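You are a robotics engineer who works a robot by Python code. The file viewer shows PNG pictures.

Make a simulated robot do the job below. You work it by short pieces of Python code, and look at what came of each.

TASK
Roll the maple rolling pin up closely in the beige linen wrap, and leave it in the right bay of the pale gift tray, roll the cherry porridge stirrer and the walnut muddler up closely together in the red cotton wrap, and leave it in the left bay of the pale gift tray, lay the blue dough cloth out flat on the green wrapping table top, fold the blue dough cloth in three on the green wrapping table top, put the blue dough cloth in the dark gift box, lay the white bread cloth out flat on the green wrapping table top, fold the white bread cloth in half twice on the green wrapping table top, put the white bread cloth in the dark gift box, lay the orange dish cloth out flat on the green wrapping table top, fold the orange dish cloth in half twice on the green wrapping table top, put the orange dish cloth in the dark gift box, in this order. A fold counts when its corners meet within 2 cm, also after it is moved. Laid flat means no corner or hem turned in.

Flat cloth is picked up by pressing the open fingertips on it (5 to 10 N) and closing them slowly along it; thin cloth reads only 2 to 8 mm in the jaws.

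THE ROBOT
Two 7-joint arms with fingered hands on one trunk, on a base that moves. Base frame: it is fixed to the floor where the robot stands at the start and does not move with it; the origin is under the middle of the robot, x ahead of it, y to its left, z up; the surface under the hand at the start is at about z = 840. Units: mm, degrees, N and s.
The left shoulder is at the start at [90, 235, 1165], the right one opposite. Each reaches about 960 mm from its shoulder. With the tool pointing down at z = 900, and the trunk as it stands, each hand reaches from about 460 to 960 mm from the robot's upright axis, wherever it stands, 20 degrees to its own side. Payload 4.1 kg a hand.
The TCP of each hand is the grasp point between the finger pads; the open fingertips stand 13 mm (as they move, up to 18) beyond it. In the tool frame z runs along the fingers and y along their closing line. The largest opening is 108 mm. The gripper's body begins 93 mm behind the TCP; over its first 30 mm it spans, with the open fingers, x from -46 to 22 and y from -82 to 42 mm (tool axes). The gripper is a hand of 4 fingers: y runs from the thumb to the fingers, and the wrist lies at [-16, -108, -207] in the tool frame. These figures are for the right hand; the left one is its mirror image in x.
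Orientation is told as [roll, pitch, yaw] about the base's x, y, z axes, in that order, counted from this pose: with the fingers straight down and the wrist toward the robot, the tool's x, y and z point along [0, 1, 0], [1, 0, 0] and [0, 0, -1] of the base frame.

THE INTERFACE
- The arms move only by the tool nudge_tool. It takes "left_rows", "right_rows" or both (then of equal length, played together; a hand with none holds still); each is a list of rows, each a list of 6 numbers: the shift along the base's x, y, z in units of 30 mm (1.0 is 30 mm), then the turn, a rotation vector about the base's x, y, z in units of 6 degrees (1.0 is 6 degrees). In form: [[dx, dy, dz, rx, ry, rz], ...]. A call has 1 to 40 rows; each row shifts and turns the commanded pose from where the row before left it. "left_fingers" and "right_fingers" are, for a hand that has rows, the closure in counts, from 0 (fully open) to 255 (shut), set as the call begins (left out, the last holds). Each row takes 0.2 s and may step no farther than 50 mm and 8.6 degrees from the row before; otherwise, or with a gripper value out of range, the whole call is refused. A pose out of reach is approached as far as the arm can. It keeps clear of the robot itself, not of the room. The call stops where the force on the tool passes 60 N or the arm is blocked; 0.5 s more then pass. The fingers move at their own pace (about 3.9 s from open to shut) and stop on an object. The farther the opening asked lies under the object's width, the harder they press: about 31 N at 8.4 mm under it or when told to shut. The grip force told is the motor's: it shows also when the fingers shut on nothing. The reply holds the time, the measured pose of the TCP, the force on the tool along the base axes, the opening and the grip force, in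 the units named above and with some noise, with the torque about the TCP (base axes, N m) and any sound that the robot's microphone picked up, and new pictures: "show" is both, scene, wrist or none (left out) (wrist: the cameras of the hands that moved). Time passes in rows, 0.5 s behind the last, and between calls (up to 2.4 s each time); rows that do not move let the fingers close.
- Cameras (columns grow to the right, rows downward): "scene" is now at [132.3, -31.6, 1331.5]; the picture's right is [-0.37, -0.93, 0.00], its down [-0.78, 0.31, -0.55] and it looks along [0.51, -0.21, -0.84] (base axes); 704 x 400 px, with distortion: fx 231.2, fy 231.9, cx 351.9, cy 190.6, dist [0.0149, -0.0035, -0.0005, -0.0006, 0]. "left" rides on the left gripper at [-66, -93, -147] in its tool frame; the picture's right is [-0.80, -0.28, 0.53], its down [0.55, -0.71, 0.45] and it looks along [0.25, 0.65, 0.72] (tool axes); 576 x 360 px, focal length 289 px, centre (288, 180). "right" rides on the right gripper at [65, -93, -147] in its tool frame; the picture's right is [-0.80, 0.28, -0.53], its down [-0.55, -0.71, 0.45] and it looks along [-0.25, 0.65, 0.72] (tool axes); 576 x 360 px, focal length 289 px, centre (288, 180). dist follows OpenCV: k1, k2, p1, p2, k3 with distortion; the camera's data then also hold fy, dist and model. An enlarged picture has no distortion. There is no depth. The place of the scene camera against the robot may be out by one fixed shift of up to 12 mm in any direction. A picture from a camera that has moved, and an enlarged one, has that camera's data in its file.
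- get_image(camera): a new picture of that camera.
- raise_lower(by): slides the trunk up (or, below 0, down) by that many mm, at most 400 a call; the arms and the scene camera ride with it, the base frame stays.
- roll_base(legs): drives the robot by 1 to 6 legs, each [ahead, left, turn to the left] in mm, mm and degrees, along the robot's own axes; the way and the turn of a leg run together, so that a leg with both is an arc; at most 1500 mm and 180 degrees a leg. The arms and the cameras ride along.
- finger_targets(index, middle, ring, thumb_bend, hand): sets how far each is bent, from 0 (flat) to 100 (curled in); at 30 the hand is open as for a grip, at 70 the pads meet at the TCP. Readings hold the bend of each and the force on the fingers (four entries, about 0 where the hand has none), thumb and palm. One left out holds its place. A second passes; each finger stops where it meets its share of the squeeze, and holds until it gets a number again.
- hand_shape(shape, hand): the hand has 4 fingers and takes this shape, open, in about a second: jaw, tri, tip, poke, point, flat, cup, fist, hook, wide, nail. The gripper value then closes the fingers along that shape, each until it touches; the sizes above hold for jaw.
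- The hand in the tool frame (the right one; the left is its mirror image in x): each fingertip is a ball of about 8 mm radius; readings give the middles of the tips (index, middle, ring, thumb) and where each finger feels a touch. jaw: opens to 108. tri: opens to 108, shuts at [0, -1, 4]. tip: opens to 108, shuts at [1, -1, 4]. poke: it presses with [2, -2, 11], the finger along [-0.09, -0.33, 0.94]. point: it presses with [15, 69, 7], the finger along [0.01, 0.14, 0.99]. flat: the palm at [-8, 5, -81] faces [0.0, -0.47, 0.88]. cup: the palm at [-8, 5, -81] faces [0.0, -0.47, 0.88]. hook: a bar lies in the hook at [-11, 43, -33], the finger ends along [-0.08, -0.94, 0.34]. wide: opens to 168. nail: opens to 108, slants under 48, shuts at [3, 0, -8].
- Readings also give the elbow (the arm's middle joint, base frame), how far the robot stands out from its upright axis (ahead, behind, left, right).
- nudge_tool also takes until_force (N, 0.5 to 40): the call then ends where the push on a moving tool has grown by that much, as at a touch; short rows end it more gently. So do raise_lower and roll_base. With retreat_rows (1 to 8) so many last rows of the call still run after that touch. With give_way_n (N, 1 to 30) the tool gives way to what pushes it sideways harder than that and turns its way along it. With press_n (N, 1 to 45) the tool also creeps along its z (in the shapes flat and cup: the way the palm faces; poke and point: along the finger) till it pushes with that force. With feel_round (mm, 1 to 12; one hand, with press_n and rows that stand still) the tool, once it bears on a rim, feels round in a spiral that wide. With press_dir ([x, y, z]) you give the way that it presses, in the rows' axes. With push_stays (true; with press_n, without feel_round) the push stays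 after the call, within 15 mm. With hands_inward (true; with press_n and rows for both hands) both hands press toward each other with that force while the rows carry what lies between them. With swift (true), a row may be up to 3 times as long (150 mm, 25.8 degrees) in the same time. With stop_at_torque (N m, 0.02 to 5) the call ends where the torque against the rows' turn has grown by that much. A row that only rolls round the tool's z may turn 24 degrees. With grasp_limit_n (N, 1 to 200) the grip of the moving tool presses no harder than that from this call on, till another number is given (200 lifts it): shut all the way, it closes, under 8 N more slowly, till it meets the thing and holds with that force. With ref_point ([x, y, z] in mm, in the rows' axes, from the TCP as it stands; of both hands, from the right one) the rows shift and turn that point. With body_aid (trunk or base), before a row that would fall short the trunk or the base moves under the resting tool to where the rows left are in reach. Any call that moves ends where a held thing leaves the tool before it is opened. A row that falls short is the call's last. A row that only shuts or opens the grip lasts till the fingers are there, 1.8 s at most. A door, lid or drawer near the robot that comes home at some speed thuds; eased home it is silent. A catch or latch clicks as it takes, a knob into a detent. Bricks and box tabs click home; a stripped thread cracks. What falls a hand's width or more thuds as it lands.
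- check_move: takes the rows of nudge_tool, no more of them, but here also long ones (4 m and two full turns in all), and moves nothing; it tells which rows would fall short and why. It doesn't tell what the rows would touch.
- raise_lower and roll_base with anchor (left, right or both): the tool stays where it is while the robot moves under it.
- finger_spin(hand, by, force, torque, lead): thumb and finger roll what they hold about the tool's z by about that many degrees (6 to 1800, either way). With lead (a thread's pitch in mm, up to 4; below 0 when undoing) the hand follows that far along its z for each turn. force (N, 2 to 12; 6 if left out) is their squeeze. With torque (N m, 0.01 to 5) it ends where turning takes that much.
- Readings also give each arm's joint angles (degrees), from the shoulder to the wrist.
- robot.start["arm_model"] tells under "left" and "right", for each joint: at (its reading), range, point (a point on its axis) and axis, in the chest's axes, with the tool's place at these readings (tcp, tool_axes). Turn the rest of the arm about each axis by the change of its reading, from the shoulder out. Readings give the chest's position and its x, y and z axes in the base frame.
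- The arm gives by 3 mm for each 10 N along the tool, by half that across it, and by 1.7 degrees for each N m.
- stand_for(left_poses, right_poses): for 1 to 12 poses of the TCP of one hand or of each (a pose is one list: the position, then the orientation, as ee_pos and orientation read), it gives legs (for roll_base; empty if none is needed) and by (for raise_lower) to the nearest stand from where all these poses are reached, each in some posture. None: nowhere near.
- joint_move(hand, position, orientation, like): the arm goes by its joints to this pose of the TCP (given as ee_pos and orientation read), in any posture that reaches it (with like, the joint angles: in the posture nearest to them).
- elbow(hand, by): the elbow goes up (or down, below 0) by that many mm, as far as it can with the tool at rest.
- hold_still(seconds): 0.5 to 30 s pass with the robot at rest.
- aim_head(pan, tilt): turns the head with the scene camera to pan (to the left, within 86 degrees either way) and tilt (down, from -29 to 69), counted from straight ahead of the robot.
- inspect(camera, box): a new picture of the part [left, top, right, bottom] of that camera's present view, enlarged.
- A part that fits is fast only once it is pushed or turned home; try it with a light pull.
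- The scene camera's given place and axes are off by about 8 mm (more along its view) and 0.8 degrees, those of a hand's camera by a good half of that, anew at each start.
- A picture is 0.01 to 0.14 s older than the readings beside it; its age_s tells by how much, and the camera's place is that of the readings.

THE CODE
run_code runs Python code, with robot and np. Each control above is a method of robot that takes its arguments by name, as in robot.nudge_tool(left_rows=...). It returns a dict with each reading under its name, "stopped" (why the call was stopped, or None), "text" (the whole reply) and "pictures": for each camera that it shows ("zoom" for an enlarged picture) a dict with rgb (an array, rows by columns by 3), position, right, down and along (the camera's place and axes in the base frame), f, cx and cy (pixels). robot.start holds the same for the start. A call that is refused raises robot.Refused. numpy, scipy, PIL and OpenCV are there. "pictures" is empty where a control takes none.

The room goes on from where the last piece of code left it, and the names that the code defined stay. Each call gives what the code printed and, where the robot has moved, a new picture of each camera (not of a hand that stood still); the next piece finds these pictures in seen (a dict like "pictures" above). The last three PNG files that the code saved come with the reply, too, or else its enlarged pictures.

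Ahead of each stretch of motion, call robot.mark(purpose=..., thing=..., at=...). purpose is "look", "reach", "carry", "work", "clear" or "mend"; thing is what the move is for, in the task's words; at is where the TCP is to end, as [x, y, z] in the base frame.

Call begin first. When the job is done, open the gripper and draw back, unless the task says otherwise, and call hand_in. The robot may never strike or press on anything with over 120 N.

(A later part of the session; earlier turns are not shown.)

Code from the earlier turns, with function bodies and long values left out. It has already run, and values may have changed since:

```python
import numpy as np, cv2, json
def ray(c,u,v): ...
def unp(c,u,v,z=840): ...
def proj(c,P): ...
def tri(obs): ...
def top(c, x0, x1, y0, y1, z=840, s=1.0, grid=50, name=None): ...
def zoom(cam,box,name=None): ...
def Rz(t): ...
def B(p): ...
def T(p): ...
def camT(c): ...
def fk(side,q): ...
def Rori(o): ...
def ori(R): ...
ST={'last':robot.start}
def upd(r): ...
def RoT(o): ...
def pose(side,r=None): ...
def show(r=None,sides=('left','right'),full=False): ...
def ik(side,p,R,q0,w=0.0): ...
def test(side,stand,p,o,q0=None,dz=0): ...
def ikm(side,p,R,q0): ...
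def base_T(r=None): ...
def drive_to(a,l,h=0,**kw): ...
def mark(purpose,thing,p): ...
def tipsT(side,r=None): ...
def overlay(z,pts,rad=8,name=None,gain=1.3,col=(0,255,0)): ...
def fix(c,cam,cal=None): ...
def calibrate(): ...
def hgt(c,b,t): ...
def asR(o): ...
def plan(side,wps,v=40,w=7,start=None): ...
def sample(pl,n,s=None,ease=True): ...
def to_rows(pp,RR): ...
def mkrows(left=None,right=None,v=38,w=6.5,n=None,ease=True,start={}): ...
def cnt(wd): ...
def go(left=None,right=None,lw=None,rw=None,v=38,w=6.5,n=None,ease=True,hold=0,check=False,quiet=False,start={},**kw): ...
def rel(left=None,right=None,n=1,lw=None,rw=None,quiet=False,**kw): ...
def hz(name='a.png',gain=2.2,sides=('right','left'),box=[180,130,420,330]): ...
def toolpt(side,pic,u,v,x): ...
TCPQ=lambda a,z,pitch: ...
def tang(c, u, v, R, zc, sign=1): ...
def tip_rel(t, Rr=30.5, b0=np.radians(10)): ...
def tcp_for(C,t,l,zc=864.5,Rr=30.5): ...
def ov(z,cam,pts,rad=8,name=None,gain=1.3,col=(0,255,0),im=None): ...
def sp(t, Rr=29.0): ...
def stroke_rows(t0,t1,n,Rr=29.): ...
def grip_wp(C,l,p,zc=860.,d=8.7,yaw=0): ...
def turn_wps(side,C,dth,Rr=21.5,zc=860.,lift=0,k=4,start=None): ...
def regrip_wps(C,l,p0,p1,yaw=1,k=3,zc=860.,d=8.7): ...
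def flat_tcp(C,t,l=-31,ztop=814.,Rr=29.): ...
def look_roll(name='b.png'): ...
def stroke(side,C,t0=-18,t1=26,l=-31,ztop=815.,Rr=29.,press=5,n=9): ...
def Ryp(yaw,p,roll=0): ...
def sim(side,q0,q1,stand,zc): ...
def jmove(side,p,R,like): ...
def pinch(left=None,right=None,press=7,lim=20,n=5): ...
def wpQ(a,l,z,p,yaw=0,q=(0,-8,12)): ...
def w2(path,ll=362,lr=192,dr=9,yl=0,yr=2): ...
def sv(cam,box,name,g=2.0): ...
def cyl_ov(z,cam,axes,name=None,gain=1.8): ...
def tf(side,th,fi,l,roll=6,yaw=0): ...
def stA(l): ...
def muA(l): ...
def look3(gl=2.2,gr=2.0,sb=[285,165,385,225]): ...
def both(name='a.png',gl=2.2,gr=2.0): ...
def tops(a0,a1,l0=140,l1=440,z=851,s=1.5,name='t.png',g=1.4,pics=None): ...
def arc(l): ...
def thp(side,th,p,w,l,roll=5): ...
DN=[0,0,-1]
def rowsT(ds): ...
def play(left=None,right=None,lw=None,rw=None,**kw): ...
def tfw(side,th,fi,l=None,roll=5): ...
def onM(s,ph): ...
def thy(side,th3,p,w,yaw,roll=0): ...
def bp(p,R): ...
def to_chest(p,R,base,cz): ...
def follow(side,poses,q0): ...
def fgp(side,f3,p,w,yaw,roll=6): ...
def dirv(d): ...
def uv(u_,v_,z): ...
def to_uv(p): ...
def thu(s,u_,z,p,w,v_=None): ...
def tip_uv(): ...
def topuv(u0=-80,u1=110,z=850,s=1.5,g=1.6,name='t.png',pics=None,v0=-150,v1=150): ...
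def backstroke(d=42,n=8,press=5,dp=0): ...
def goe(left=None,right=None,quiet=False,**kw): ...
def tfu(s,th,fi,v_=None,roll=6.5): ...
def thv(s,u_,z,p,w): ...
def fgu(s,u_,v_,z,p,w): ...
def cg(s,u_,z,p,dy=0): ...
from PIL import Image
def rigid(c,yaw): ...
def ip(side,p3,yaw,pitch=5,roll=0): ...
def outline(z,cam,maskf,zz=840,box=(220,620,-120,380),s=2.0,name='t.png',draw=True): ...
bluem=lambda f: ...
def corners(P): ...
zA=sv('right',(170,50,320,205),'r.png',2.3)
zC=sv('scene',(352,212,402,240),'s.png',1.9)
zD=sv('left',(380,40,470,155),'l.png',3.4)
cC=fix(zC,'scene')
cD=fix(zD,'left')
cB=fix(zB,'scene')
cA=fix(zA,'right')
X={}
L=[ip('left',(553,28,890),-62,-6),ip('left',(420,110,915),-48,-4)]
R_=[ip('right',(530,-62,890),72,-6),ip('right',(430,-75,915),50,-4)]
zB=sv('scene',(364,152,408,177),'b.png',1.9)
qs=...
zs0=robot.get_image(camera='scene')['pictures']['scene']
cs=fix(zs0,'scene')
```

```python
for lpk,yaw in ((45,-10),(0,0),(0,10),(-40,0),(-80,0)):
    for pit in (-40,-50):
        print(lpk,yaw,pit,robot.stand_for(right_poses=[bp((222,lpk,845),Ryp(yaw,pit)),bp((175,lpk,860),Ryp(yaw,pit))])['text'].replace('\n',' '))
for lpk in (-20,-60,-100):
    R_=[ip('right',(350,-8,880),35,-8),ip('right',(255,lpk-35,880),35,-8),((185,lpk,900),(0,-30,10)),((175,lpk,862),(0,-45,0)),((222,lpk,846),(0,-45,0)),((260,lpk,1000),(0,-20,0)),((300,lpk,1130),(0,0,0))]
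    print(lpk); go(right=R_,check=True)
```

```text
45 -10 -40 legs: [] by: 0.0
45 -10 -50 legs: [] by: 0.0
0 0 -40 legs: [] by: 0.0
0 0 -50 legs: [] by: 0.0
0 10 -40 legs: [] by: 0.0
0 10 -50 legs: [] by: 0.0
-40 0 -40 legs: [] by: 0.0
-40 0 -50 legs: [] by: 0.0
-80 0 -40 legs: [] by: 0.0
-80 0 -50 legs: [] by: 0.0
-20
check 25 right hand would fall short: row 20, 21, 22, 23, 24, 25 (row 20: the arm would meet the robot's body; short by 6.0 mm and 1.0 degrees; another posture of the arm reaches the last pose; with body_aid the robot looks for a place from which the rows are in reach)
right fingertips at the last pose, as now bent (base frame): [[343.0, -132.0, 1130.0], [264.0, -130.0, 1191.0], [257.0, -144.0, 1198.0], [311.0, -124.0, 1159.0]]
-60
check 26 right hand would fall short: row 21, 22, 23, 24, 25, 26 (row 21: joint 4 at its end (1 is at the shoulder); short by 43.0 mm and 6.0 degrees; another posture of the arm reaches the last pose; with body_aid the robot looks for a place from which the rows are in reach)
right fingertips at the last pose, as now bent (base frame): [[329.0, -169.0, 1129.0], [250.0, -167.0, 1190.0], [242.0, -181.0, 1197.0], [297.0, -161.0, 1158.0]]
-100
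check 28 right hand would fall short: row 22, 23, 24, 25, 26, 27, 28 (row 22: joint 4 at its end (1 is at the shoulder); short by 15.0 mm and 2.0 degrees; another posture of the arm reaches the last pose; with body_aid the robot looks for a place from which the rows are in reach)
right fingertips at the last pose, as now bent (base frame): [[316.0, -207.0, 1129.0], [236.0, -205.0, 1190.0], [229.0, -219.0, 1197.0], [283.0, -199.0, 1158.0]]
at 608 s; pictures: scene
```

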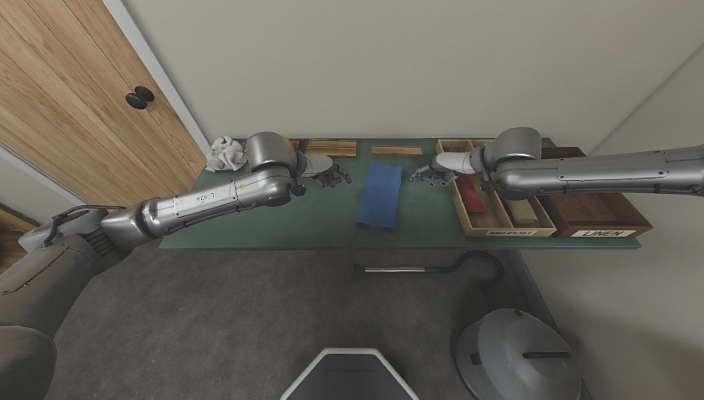

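```python
Ls=[ip('left',(370,60,880),-60,-8),ip('left',(367,57,851),-60,-8)]; Rs=[ip('right',(358,-16,880),50,-8),ip('right',(355,-12,851),50,-8)]
Ls2=[ip('left',(258,50,851),-52,-8)]; Rs2=[ip('right',(258,-20,851),58,-8)]
go(left=Ls+Ls2,right=Rs+Rs2,check=True)
lpk=15
R_=Rs+Rs2+[ip('right',(255,-25,885),55,-8),((180,lpk-20,895),(0,-30,20)),((172,lpk,862),(0,-45,0)),((222,lpk,846),(0,-45,0)),((260,lpk,885),(0,-40,0)),((370,lpk,985),(0,-20,0)),((470,lpk,1110),(0,0,0))]
go(right=R_,check=True)
cs=fix(zs0,'scene'); z3=zoom('scene',(330,225,430,281)); Image.fromarray(top(fix(z3,'scene'),200,330,-60,140,z=839,s=4,grid=10)).save('t.png')
```

```text
check 9 every row is in reach
left fingertips at the last pose, as now bent (base frame): [[259.0, -41.0, 850.0], [259.0, 46.0, 900.0], [273.0, 54.0, 907.0], [252.0, -5.0, 874.0]]
right fingertips at the last pose, as now bent (base frame): [[235.0, -108.0, 850.0], [185.0, -180.0, 900.0], [192.0, -194.0, 906.0], [208.0, -134.0, 874.0]]
check 31 every row is in reach
right fingertips at the last pose, as now bent (base frame): [[515.0, -157.0, 1109.0], [435.0, -156.0, 1170.0], [428.0, -170.0, 1177.0], [483.0, -150.0, 1138.0]]
at 608 s; pictures: scene, t.png
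```

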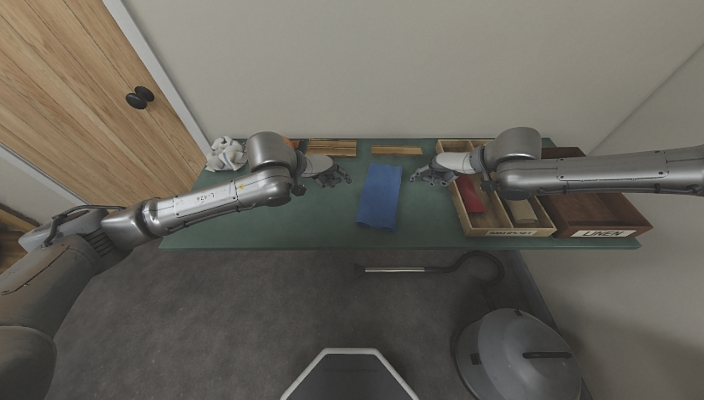

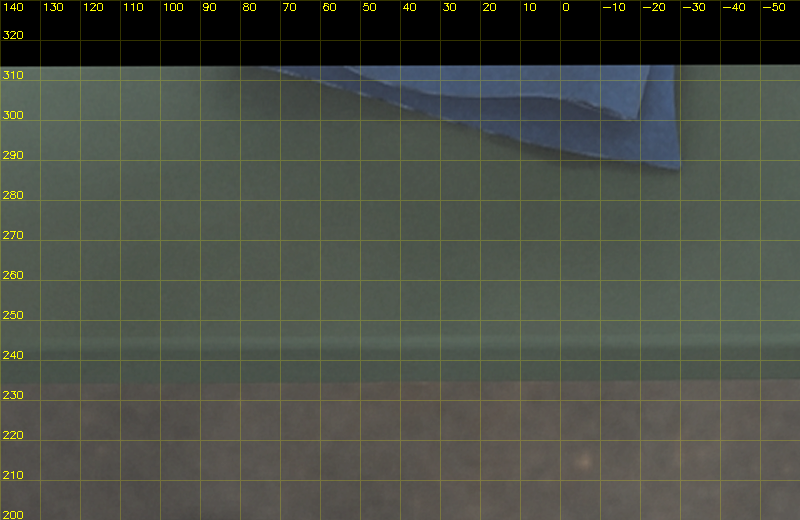

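```python
mark('reach','blue dough cloth',(330,-70,842))
r=goe(left=Ls,right=Rs,v=[30,12],quiet=True)
r=rel(left=(0,0,-1),right=(0,0,-1.5),n=3,press_n=5,press_dir=DN)
mark('carry','blue dough cloth',(235,-85,841))
zl_=tipsT('left')[0][2]; zr_=tipsT('right')[0][2]; print(zl_,zr_)
r=go(left=[ip('left',(259,52,zl_),-52,-8.3)],right=[ip('right',(259,-18,zr_),58,-8.3)],v=13,press_n=5,press_dir=DN)
print(tipsT('left')[0],tipsT('right')[0])
zl,zr=both()
zs=sv('scene',(315,175,445,275),'s.png',1.8)
```

```text
left pos [346.6 122.6 839.5] ori [ -0.2  -8.2 -60.2] F [-0.6 -0.   4.8] w 0.0 gf 0.1 ff [0.0, 0.0, 0.0, 0.1, 0.1, 0.0]
right pos [323.2 -73.1 838.8] ori [ 0.1 -8.4 50. ] F [-1.1  0.1  3.3] w 0.0 gf 0.1 ff [0.0, 0.0, 0.1, 0.0, 0.1, 0.0]
  | left joints allow a turn about the tool's z of: [270.0, -110.0]
  | right joints allow a turn about the tool's z of: [100.0, -300.0]
848.9546973778771 847.8686832930955
left pos [229.2 113.5 839.4] ori [  0.1  -8.7 -52.2] F [0.5 0.2 5. ] w 0.0 gf 0.0 ff [0.1, 0.0, 0.0, 0.0, 0.0, 0.0]
right pos [236.6 -82.8 838.5] ori [-0.2 -8.9 57.6] F [ 1.8 -0.3  7. ] w 0.0 gf 0.1 ff [0.0, 0.0, 0.1, 0.0, 0.0, 0.0]
  | left joints allow a turn about the tool's z of: [300.0, -90.0]
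  | right joints allow a turn about the tool's z of: [100.0, -290.0]
[258.21672199  50.82553679 848.96704979] [259.18914248 -17.57550886 848.65361596]
at 614 s; pictures: scene, right, left, a.png, s.png
```

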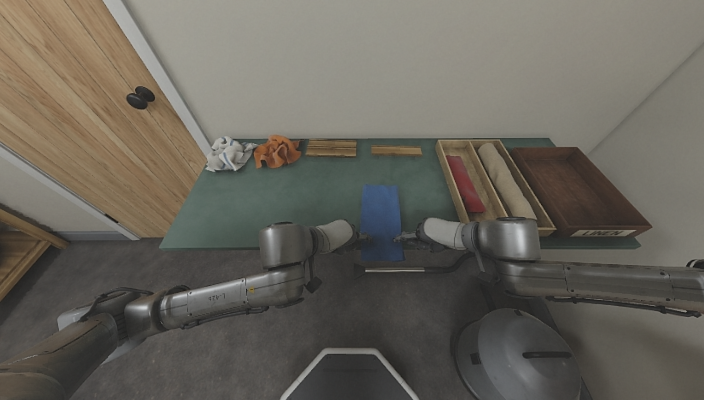

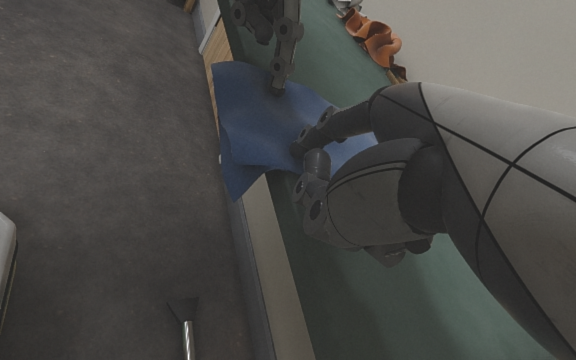

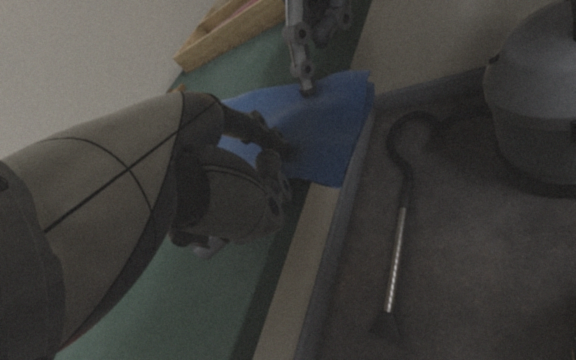

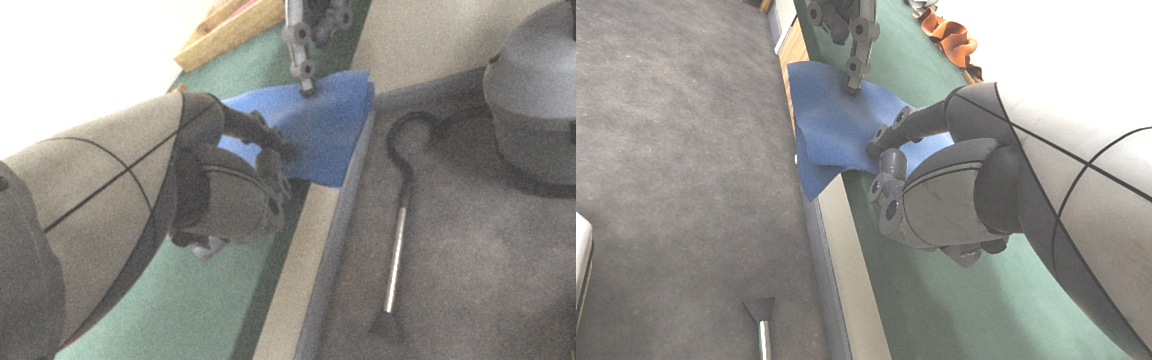

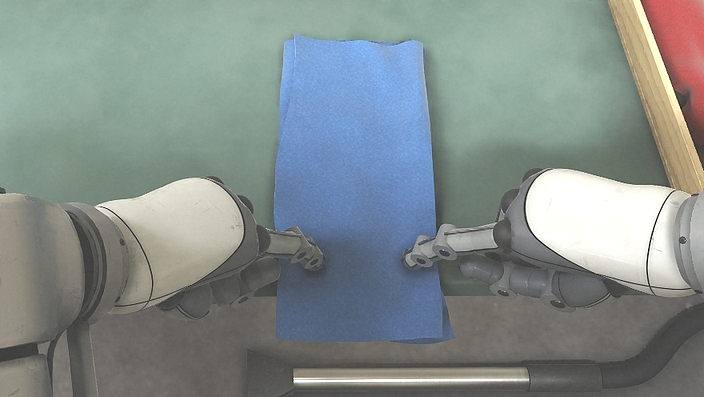

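```python
zA=sv('right',(195,50,330,210),'r.png',2.4); zD=sv('left',(280,60,400,200),'l.png',3.2)
cl=fix(zl,'left'); cr=fix(zr,'right'); cs=fix(zs,'scene')
print('NR',tri([(cs,456,338),(cr,234,201)]))
print('crease',tri([(cs,443,337),(cr,235,163),(cl,370,71)]))
print('topN',tri([(cs,277,340),(cr,212,63),(cl,341,186)]))
```

```text
NR (array([216.63418091, -48.3270491 , 814.31128234]), [array([ 0.4, -2.3]), array([-2.4, -0.1])])
crease (array([209.09583621, -33.56544192, 835.75050416]), [array([-0.9, -3.3]), array([-2.6,  0.5]), array([ 0.8, -0.8])])
topN (array([208.84521934,  76.1506545 , 831.30704152]), [array([ 1.8, -3.6]), array([-4.2, -0.7]), array([-1.8,  0.7])])
at 614 s; pictures: r.png, l.png
```

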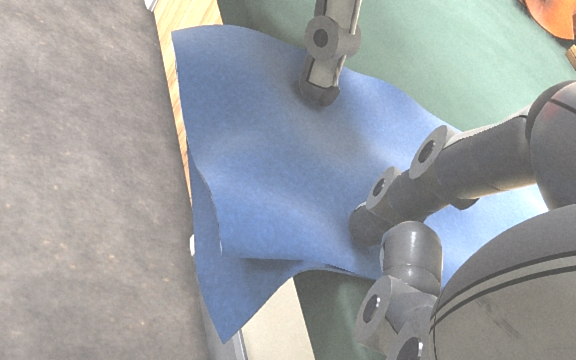

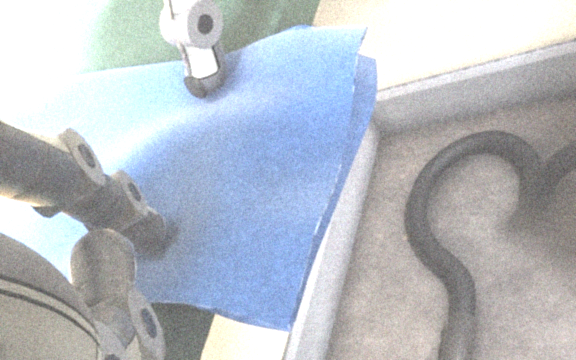

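```python
mark('reach','blue dough cloth',(242,22,839))
Lw=[ip('left',(260,56,885),-52,-6),ip('left',(330,190,930),-55,-3)]
Rw=[ip('right',(258,-20,890),56,-8),((205,-50,925),(0,-25,32))]
R2=[((200,0,900),(0,-45,8)),((200,22,860),(0,-53,0)),((205,22,839),(0,-53,0))]
R3=[((242,22,839),(0,-53,0)),((226,22,847),(0,-53,0)),((260,22,885),(0,-45,0)),((370,22,985),(0,-22,0)),((470,22,1110),(0,0,0))]
r=go(right=Rw+R2+R3,check=True)
if 'every row' in r['text']:
    r=goe(left=Lw,right=Rw,quiet=True)
    r=upd(robot.hand_shape(shape='jaw',hand='right'))
    r=goe(right=R2[:2],rw=52,n=11)
    print(tipsT('right').round(1))
    zl,zr=both()
    zs=sv('scene',(315,205,445,305),'s.png',1.8)
```

```text
check 26 every row is in reach
right fingertips at the last pose, as now bent (base frame): [[516.0, -151.0, 1106.0], [437.0, -150.0, 1168.0], [430.0, -164.0, 1175.0], [484.0, -143.0, 1136.0]]
right pos [199.7  21.7 859.6] ori [  0.2 -53.    0.2] F [ 0.  -2.3 -1. ] w 51.2 gf 0.0 ff [0.0, 0.0, 0.1, 0.1, 0.1, 0.0]
  | right joints allow a turn about the tool's z of: [130.0, -200.0]
[[222.3  31.3 882.9]
 [223.4  11.4 884.2]
 [220.7  -4.8 886.7]
 [181.9  18.  830.7]]
at 621 s; pictures: scene, right, left, a.png, s.png
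```

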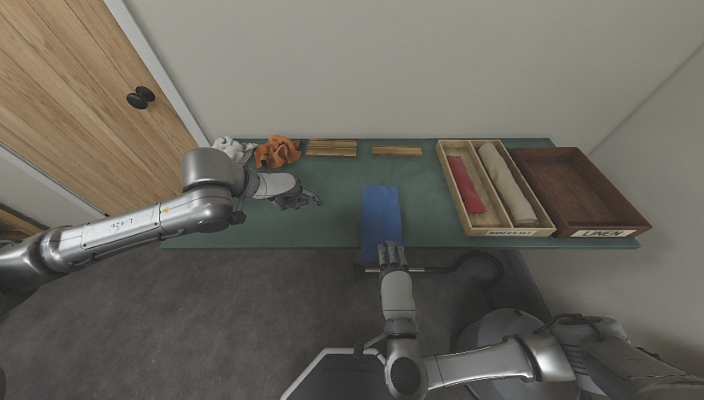

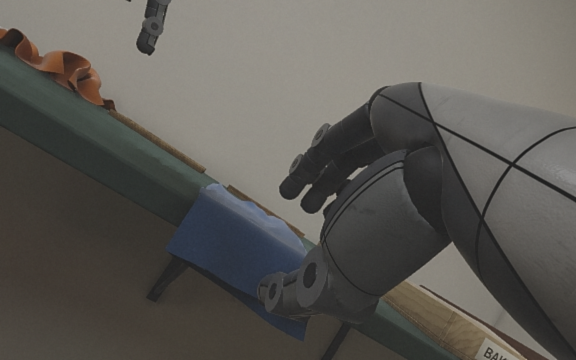

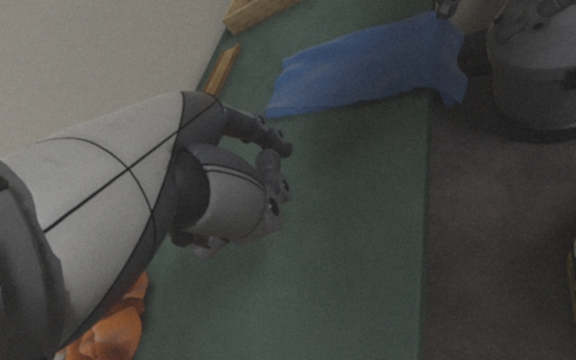

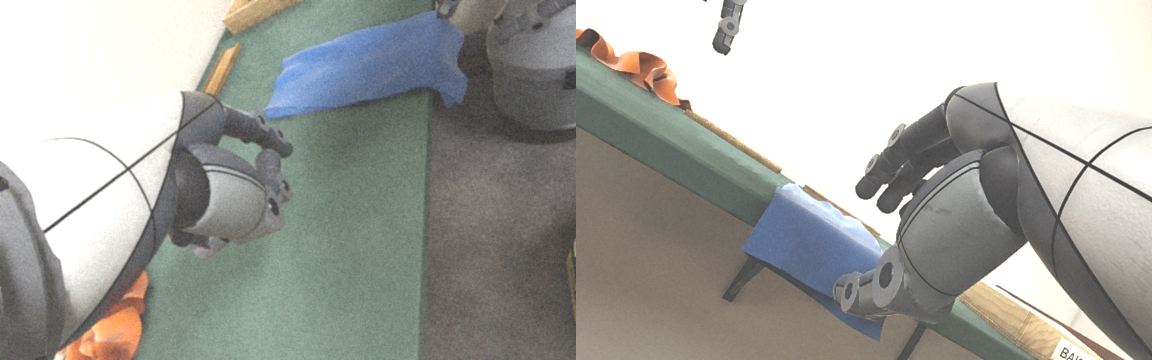

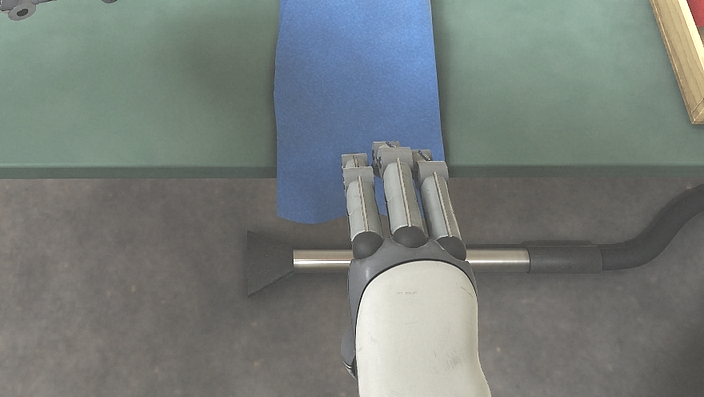

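```python
zA=sv('right',(150,175,330,350),'r.png',2.8); zD=sv('left',(400,0,500,120),'l.png',3.2)
cl=fix(zl,'left'); cr=fix(zr,'right'); cs=fix(zs,'scene')
print('topN',tri([(cs,277,215),(cr,166,250),(cl,448,107)]))
print('edge lower',[unp(cr,u,v,zz).round(1) for u,v in ((0,128),(175,225)) for zz in (810,815)])
def on_a(c,u,v,a):
    d=ray(c,u,v); o=c['position']; return o+d*(a-o[0])/d[0]
print([on_a(cr,u,v,241).round(1) for u,v in ((0,128),(175,225),(0,75),(195,190))])
print([on_a(cr,u,v,a).round(1) for u,v in ((230,285),(255,302),(305,340)) for a in (212,222)])
```

```text
topN (array([229.20195054,  76.17262578, 804.2209634 ]), [array([ 0.9, -9.3]), array([-0.8,  1.3]), array([6.4, 0.5])])
edge lower [array([274.2, 212.2, 810. ]), array([254.1, 201.7, 815. ]), array([277.6,  79.4, 810. ]), array([257.3,  79.8, 815. ])]
[array([241. , 194.9, 818.3]), array([241. ,  80.1, 819. ]), array([241. , 210.6, 844.7]), array([241. ,  82.2, 846.5])]
[array([212. ,  31.9, 810.4]), array([222. ,  29. , 807.1]), array([212. ,  11.5, 808.4]), array([222. ,   7.4, 804.9]), array([212. , -34.6, 801.5]), array([222. , -41.2, 797.7])]
at 621 s; pictures: r.png, l.png
```

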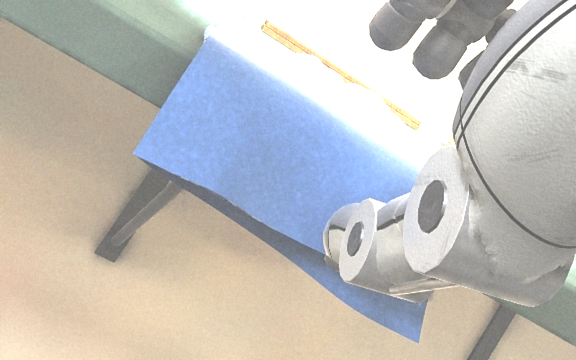

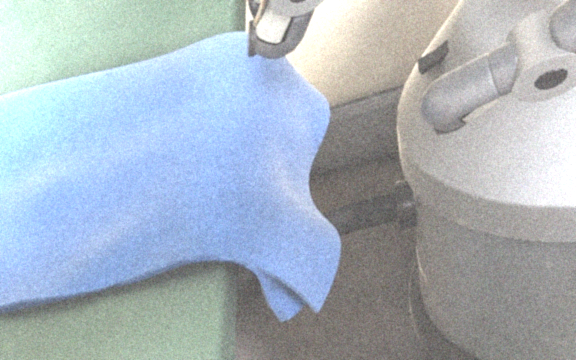

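```python
cA=fix(zA,'right')
def curve(pts,n=60):
    pts=np.array(pts,float); return np.vstack([np.linspace(pts[i],pts[i+1],n) for i in range(len(pts)-1)])
def hit(c1,uv,c2,cv,z0=780,z1=900):
    b=min((np.linalg.norm(cv-proj(c2,unp(c1,*uv,zz)),axis=1).min(),zz) for zz in np.arange(z0,z1,.5)); return unp(c1,*uv,b[1]).round(1),round(b[0],1)
tc=curve([(135,153),(180,180),(230,205),(280,235),(325,258),(400,295)]); bc=curve([(135,153),(180,182),(230,218),(300,265),(360,312),(418,342)])
for uv in ((280,217),(310,223),(335,220),(347,215),(381,215)): print(uv,hit(cs,uv,cA,tc),hit(cs,uv,cA,bc))
def thp(th,pit,w,l=22): return thy('right',(th[0],l-4,th[1]),pit,w,0)
P_=[thp((190,800),-62,66),thp((205,789),-66,66),thp((238,789),-66,66),thp((236,798),-66,66),thp((227,808),-64,66),thp((221,820),-62,66)]
print([p[0].round() for p in P_])
go(right=P_+R3[1:],check=True)
```

```text
(280, 217) (array([219.1,  75.1, 808.5]), np.float64(0.7)) (array([219.1,  75.1, 808.5]), np.float64(0.5))
(310, 223) (array([214.2,  54.4, 810. ]), np.float64(0.6)) (array([215. ,  54.2, 808. ]), np.float64(0.4))
(335, 220) (array([216.8,  36.7, 809. ]), np.float64(0.7)) (array([218.6,  36.2, 804.5]), np.float64(0.1))
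(347, 215) (array([221.3,  27.8, 807. ]), np.float64(0.2)) (array([223.4,  27.2, 802. ]), np.float64(0.4))
(381, 215) (array([221.3,   3.8, 807. ]), np.float64(0.5)) (array([224.9,   2.4, 798.5]), np.float64(0.1))
[array([207.,  20., 838.]), array([219.,  20., 828.]), array([252.,  20., 828.]), array([250.,  20., 837.]), array([243.,  20., 847.]), array([238.,  20., 858.])]
check 17 every row is in reach
right fingertips at the last pose, as now bent (base frame): [[483.0, -144.0, 1106.0], [477.0, -162.0, 1106.0], [472.0, -178.0, 1110.0], [416.0, -132.0, 1107.0]]
at 621 s; pictures: scene
```

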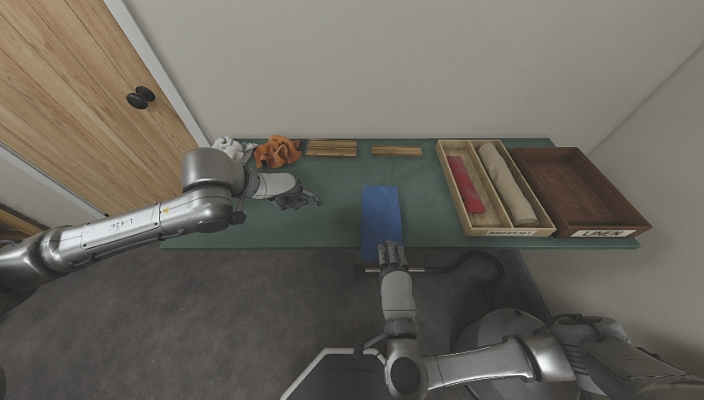

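```python
P_=[thp((188,800),-62,66),thp((203,787),-66,66),thp((240,787),-66,66)]
r=goe(right=P_,rw=66,v=14,until_force=8)
print(tipsT('right').round(1))
zA=sv('right',(150,170,350,350),'r.png',2.8); zD=sv('left',(400,0,500,120),'l.png',3.2)
```

```text
right pos [255.   20.3 825.9] ori [ -0.5 -65.9   0.4] F [ 0.3 -1.5 -2.7] w 65.5 gf 0.0 ff [0.0, 0.1, 0.0, 0.0, 0.0, 0.0]
  | right joints allow a turn about the tool's z of: [110.0, -240.0]
[[274.6  29.8 860.7]
 [275.6  10.2 862.2]
 [272.6  -6.7 862.5]
 [241.2  16.4 787. ]]
at 624 s; pictures: scene, right, r.png, l.png
```

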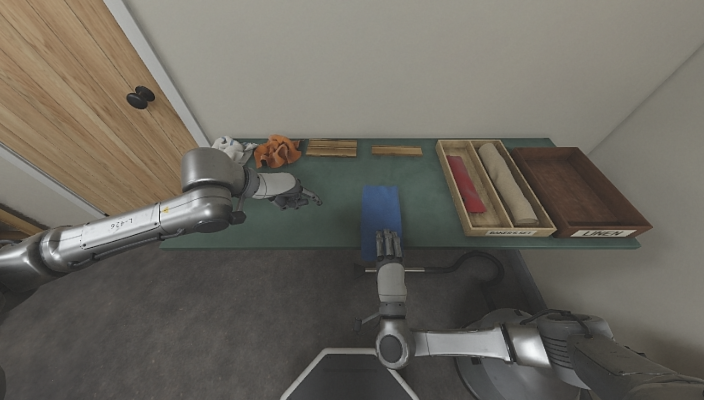

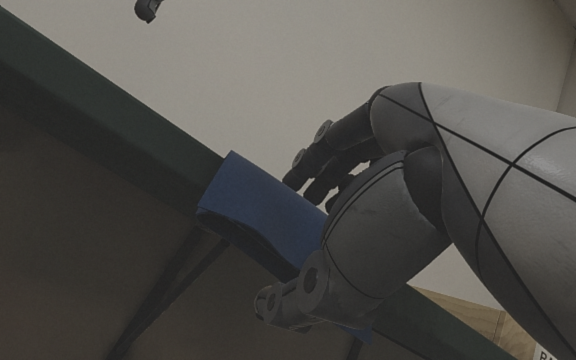

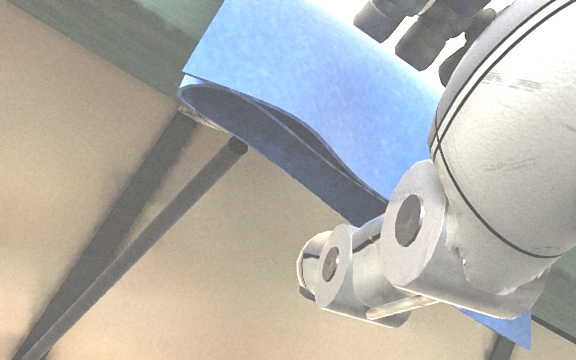

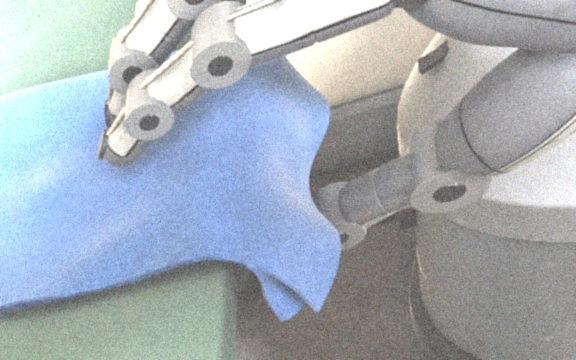

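```python
P_=[thp((238,796),-66,66),thp((230,806),-65,66),thp((225,816),-64,66),thp((223,824),-63,66)]
r=goe(right=P_,v=7,until_force=8)
print(tipsT('right').round(1))
zA=sv('right',(150,170,350,350),'r.png',2.8); zD=sv('left',(400,0,500,120),'l.png',3.2)
```

```text
right pos [239.   19.5 863. ] ori [  0.2 -62.9  -0.2] F [ 2.7 -2.1 -3. ] w 65.5 gf 0.1 ff [0.1, 0.0, 0.0, 0.0, 0.0, 0.0]
  | right joints allow a turn about the tool's z of: [120.0, -230.0]
[[260.4  28.9 896.8]
 [261.4   9.2 898.1]
 [258.5  -7.7 898.5]
 [223.2  15.8 824.9]]
at 626 s; pictures: scene, right, r.png, l.png
```

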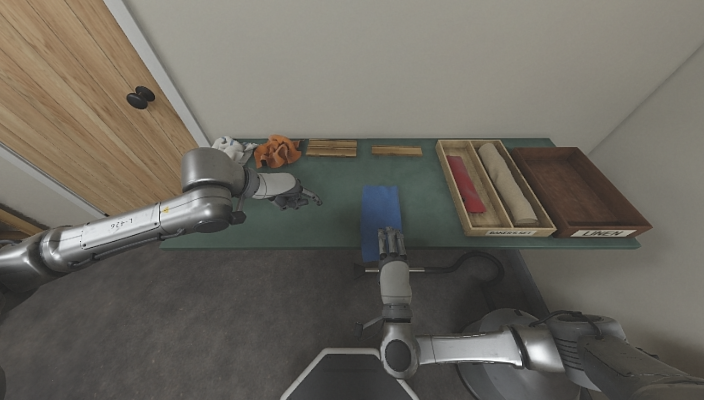

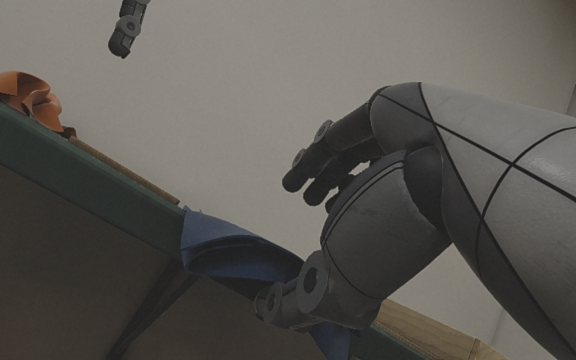

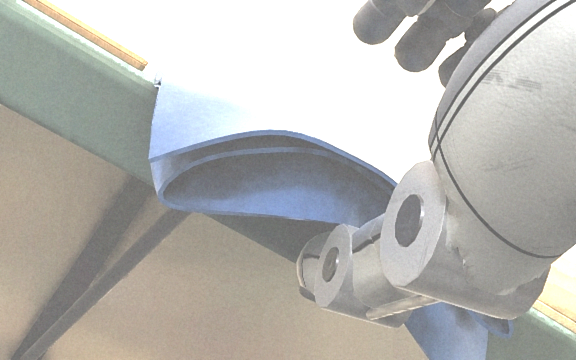

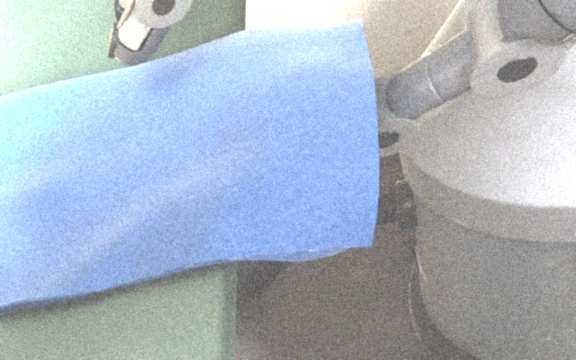

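```python
def on_l(c,u,v,l):
    d=ray(c,u,v); o=c['position']; return o+d*(l-o[1])/d[1]
zA2=zoom('right',(235,245,335,325)); cA=fix(zA,'right')
th=tipsT('right')[3]
im=ov(zA2,'right',[th],gain=3.0)
c2=fix(zA2,'right')
for da in (0,10,20,30):
    uv=proj(c2,th+np.array([-da,0,9])); cv2.circle(im,(int(uv[0]),int(uv[1])),3,(255,0,0),-1)
Image.fromarray(im).save('r.png')
print([on_l(cA,340,222,l).round(1) for l in (20,26,32,38)])
```

```text
[array([220.9,  20. , 834.5]), array([206.8,  26. , 835.5]), array([192.7,  32. , 836.4]), array([178.7,  38. , 837.3])]
at 626 s; pictures: r.png
```

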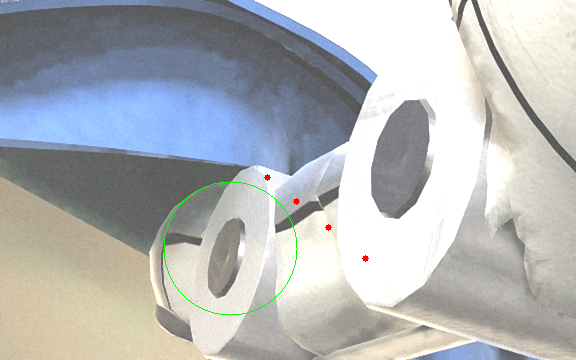

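```python
r=go(right=[((227,20,846),(0,-60,0))],n=11,rw=0,grasp_limit_n=25,ease=False)
r=rel(right=(0,0,0),n=2,quiet=True); show(r,['right'],full=True)
zA0=sv('right',(150,170,350,350),'r0.png',2.8)
mark('carry','blue dough cloth',(342,-600,866))
r=go(right=[((245,20,880),(0,-52,0))],v=12)
zA=sv('right',(130,150,380,360),'r.png',2.8); zD=sv('left',(380,0,520,130),'l.png',3.2)
```

```text
right pos [227.5  19.6 846.9] ori [ -0.1 -60.2  -0. ] F [ 2.2 -2.3 -1.4] w 3.4 gf 0.0 ff [0.0, 0.0, 0.1, 0.0, 0.0, 0.0]
  | right joints allow a turn about the tool's z of: [120.0, -220.0]
right pos [226.7  20.4 846.7] ori [ -0.2 -60.2   0.1] F [ 0.2 -1.7 -0.3] w 0.0 gf 25.1 ff [0.0, 0.0, 0.0, 0.0, 0.1, 0.0]
   q [18.8, 34.8, -92.4, 106.4, -78.9, -94.1, 108.6] elbow [  -1. -320.  931.] tips [[234.0, 28.3, 847.8], [233.2, 10.1, 849.0], [227.0, -8.3, 845.7], [225.8, 20.9, 837.1]]
  | right joints allow a turn about the tool's z of: [120.0, -220.0]
right pos [245.5  19.7 879.4] ori [  0.1 -52.3  -0.1] F [-0.3 -0.9 -3.3] w 0.0 gf 25.2 ff [0.0, 0.0, 0.0, 0.0, 0.0, 0.0]
  | right joints allow a turn about the tool's z of: [120.0, -200.0]
at 632 s; pictures: scene, right, r0.png, r.png, l.png
```

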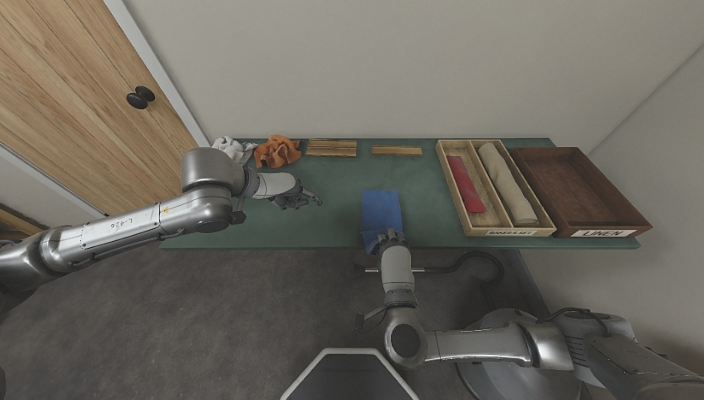

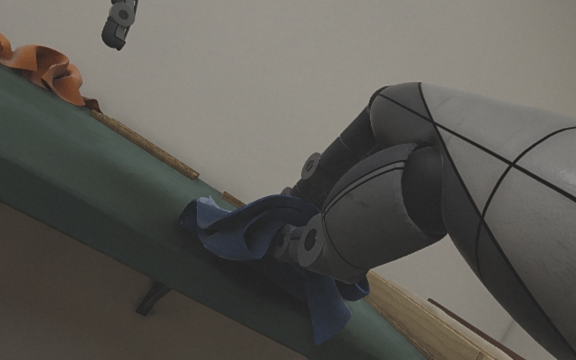

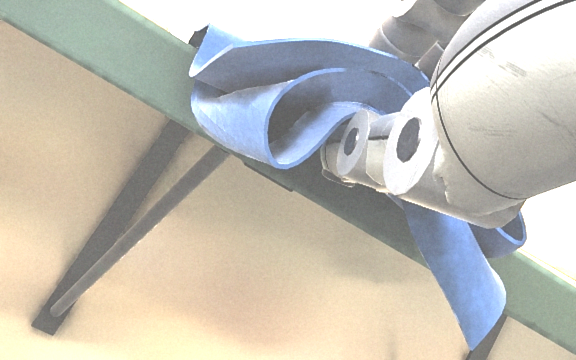

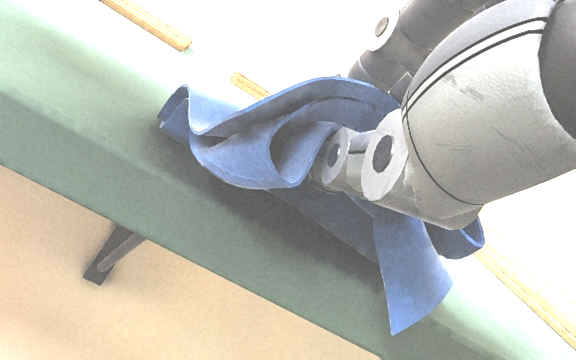

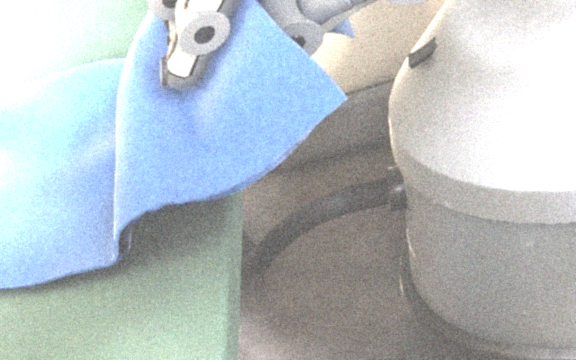

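```python
R_=[((340,20,965),(0,-30,0)),((440,15,1070),(0,-10,0)),((490,-20,1160),(0,0,0))]
go(right=R_,check=True)
r=go(right=R_,v=24)
zl,zr=both()
zs=sv('scene',(300,40,480,260),'s.png',1.8)
```

```text
check 12 every row is in reach
right fingertips at the last pose, as now bent (base frame): [[460.0, -182.0, 1155.0], [454.0, -200.0, 1156.0], [443.0, -214.0, 1159.0], [445.0, -184.0, 1156.0]]
right pos [ 490.9  -19.9 1160.6] ori [-0.   0.3 -0.1] F [-1.3 -0.6 -1.1] w 0.0 gf 25.2 ff [0.0, 0.1, 0.0, 0.0, 0.0, 0.0]
  | right joints allow a turn about the tool's z of: [140.0, -150.0]
at 637 s; pictures: scene, right, a.png, s.png
```

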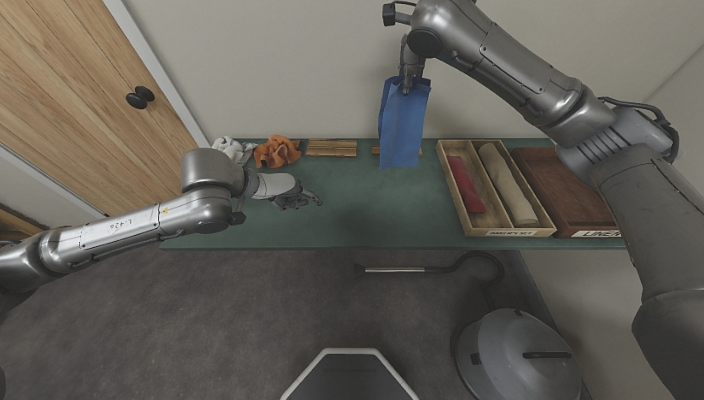

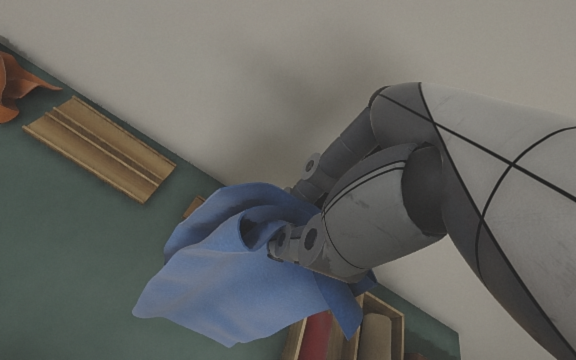

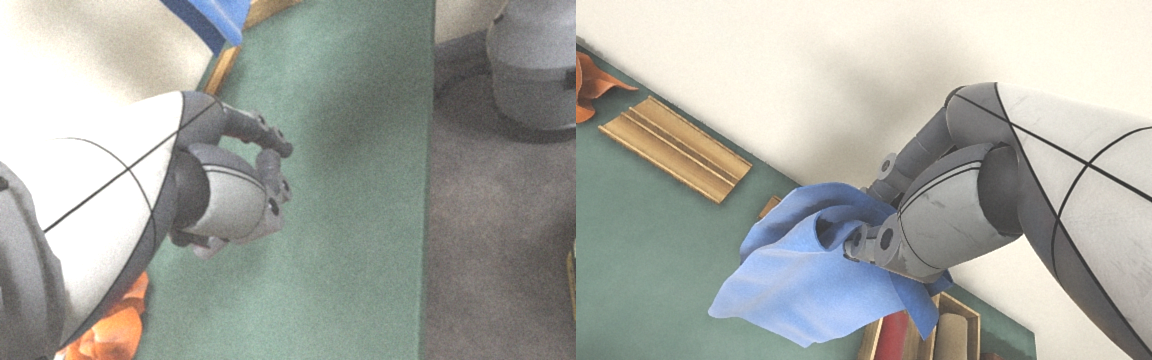

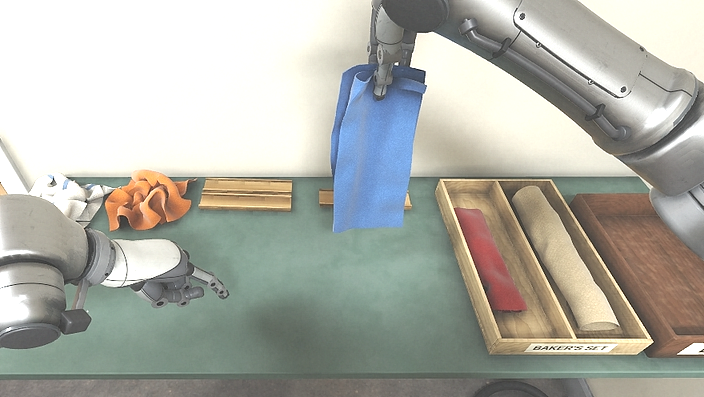

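```python
r=drive_to(-195,-20,0); show(r)
zs=sv('scene',(450,130,650,255),'s.png',1.8)
Image.fromarray(np.hstack([top(fix(zs,'scene'),250,630,-720,-440,z=zz,s=2,grid=20) for zz in (888,845)])).save('t.png')
```

```text
base [-194.   -22.2    0.5]
left pos [301.6 131.6 922.6] ori [  0.3  -2.7 -54.4] F [-0.4 -0.1  0.6] w 0.0 gf 0.1 ff [0.0, 0.0, 0.0, 0.1, 0.0, 0.1]
right pos [ 492.8 -142.2 1160.2] ori [-0.   0.2  0.5] F [ 0.5 -0.3 -0.2] w 0.0 gf 25.0 ff [0.0, 0.0, 0.0, 0.0, 0.0, 0.1]
at 640 s; pictures: scene, right, left, s.png, t.png
```

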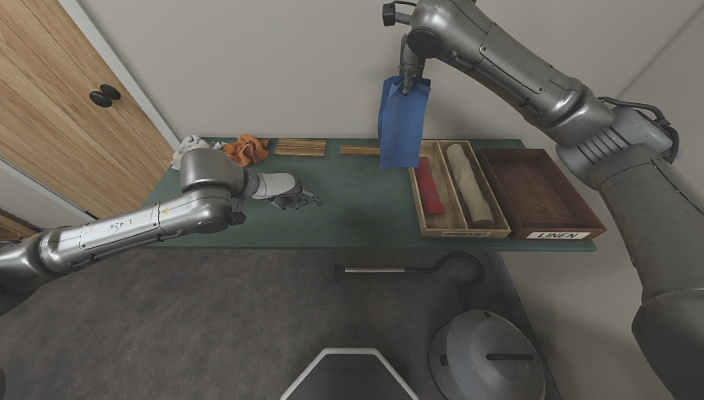

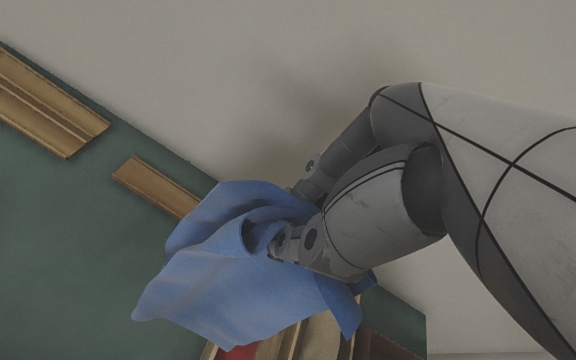

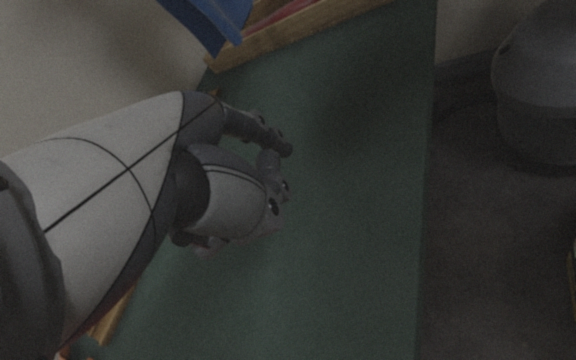

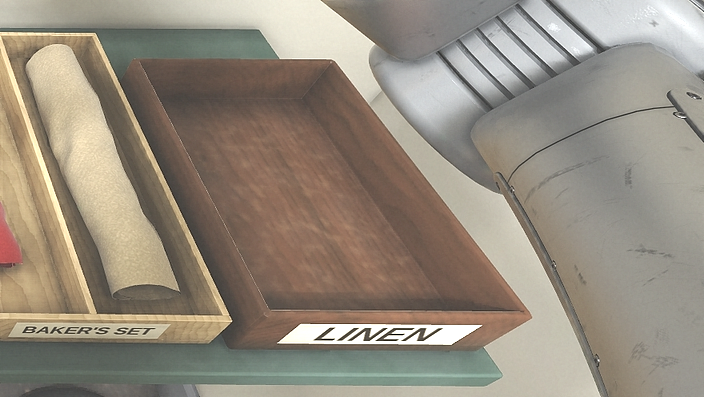

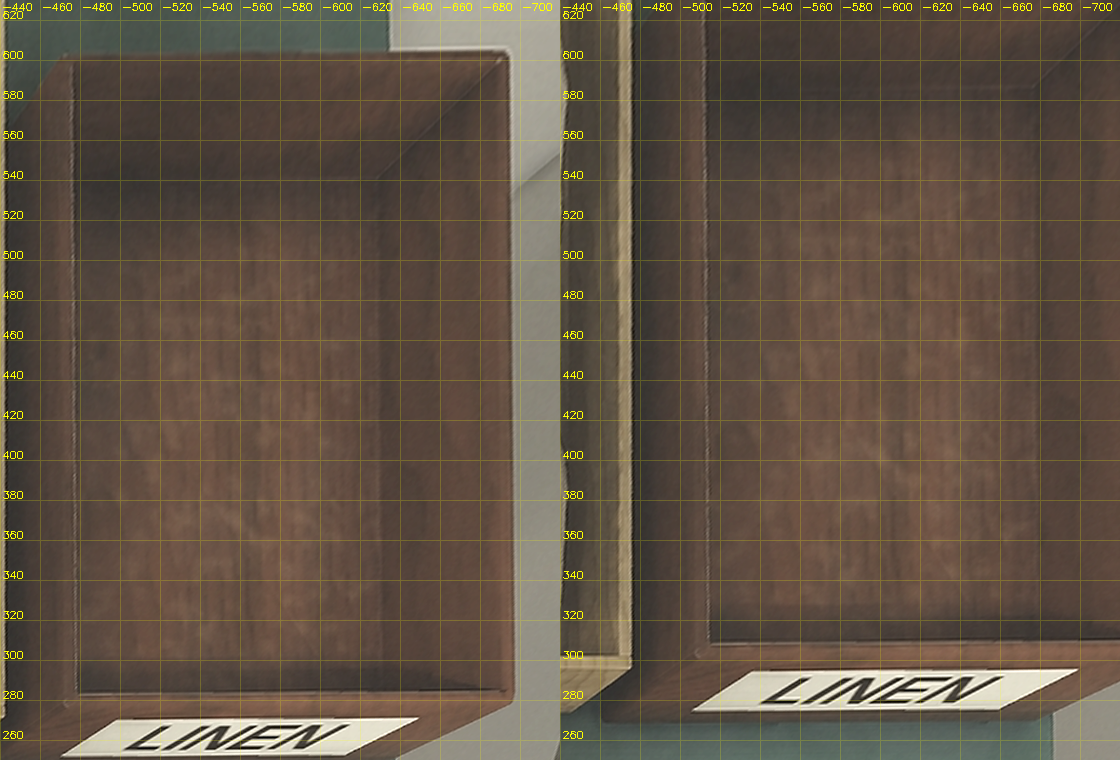

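```python
zs=zoom('scene',(360,130,440,180)); zl,zr=both(); cl=fix(zl,'left'); cr=fix(zr,'right'); cs0=fix(robot.get_image(camera='scene')['pictures']['scene'],'scene')
print(tri([(cs0,381,169),(cr,131,318)]),tri([(cs0,418,167),(cr,240,350)]),pose('right')[0])
Image.fromarray(np.clip(zs['rgb']*1.7,0,255).astype(np.uint8)).save('s.png')
R_=[((520,-400,1165),(0,-3,0)),((545,-575,1150),(0,-8,0)),((540,-575,1092),(0,-8,0))]
R2=[((490,-575,1045),(0,-12,0)),((400,-575,945),(0,-15,0)),((345,-575,872),(0,-5,0))]
go(right=R_+R2,check=True)
```

```text
(array([ 446.42646789, -103.92217432,  938.24580457]), [array([-0.3, -0. ]), array([0.8, 0.5])]) (array([ 463.56773753, -224.73234066,  933.46358822]), [array([ 2. , -0.6]), array([-4.8, -1.8])]) [ 492.80554882 -142.18020624 1160.2       ]
check 23 every row is in reach
right fingertips at the last pose, as now bent (base frame): [[134.0, -653.0, 868.0], [126.0, -670.0, 869.0], [115.0, -685.0, 871.0], [118.0, -655.0, 868.0]]
at 641 s; pictures: scene, a.png, s.png
```

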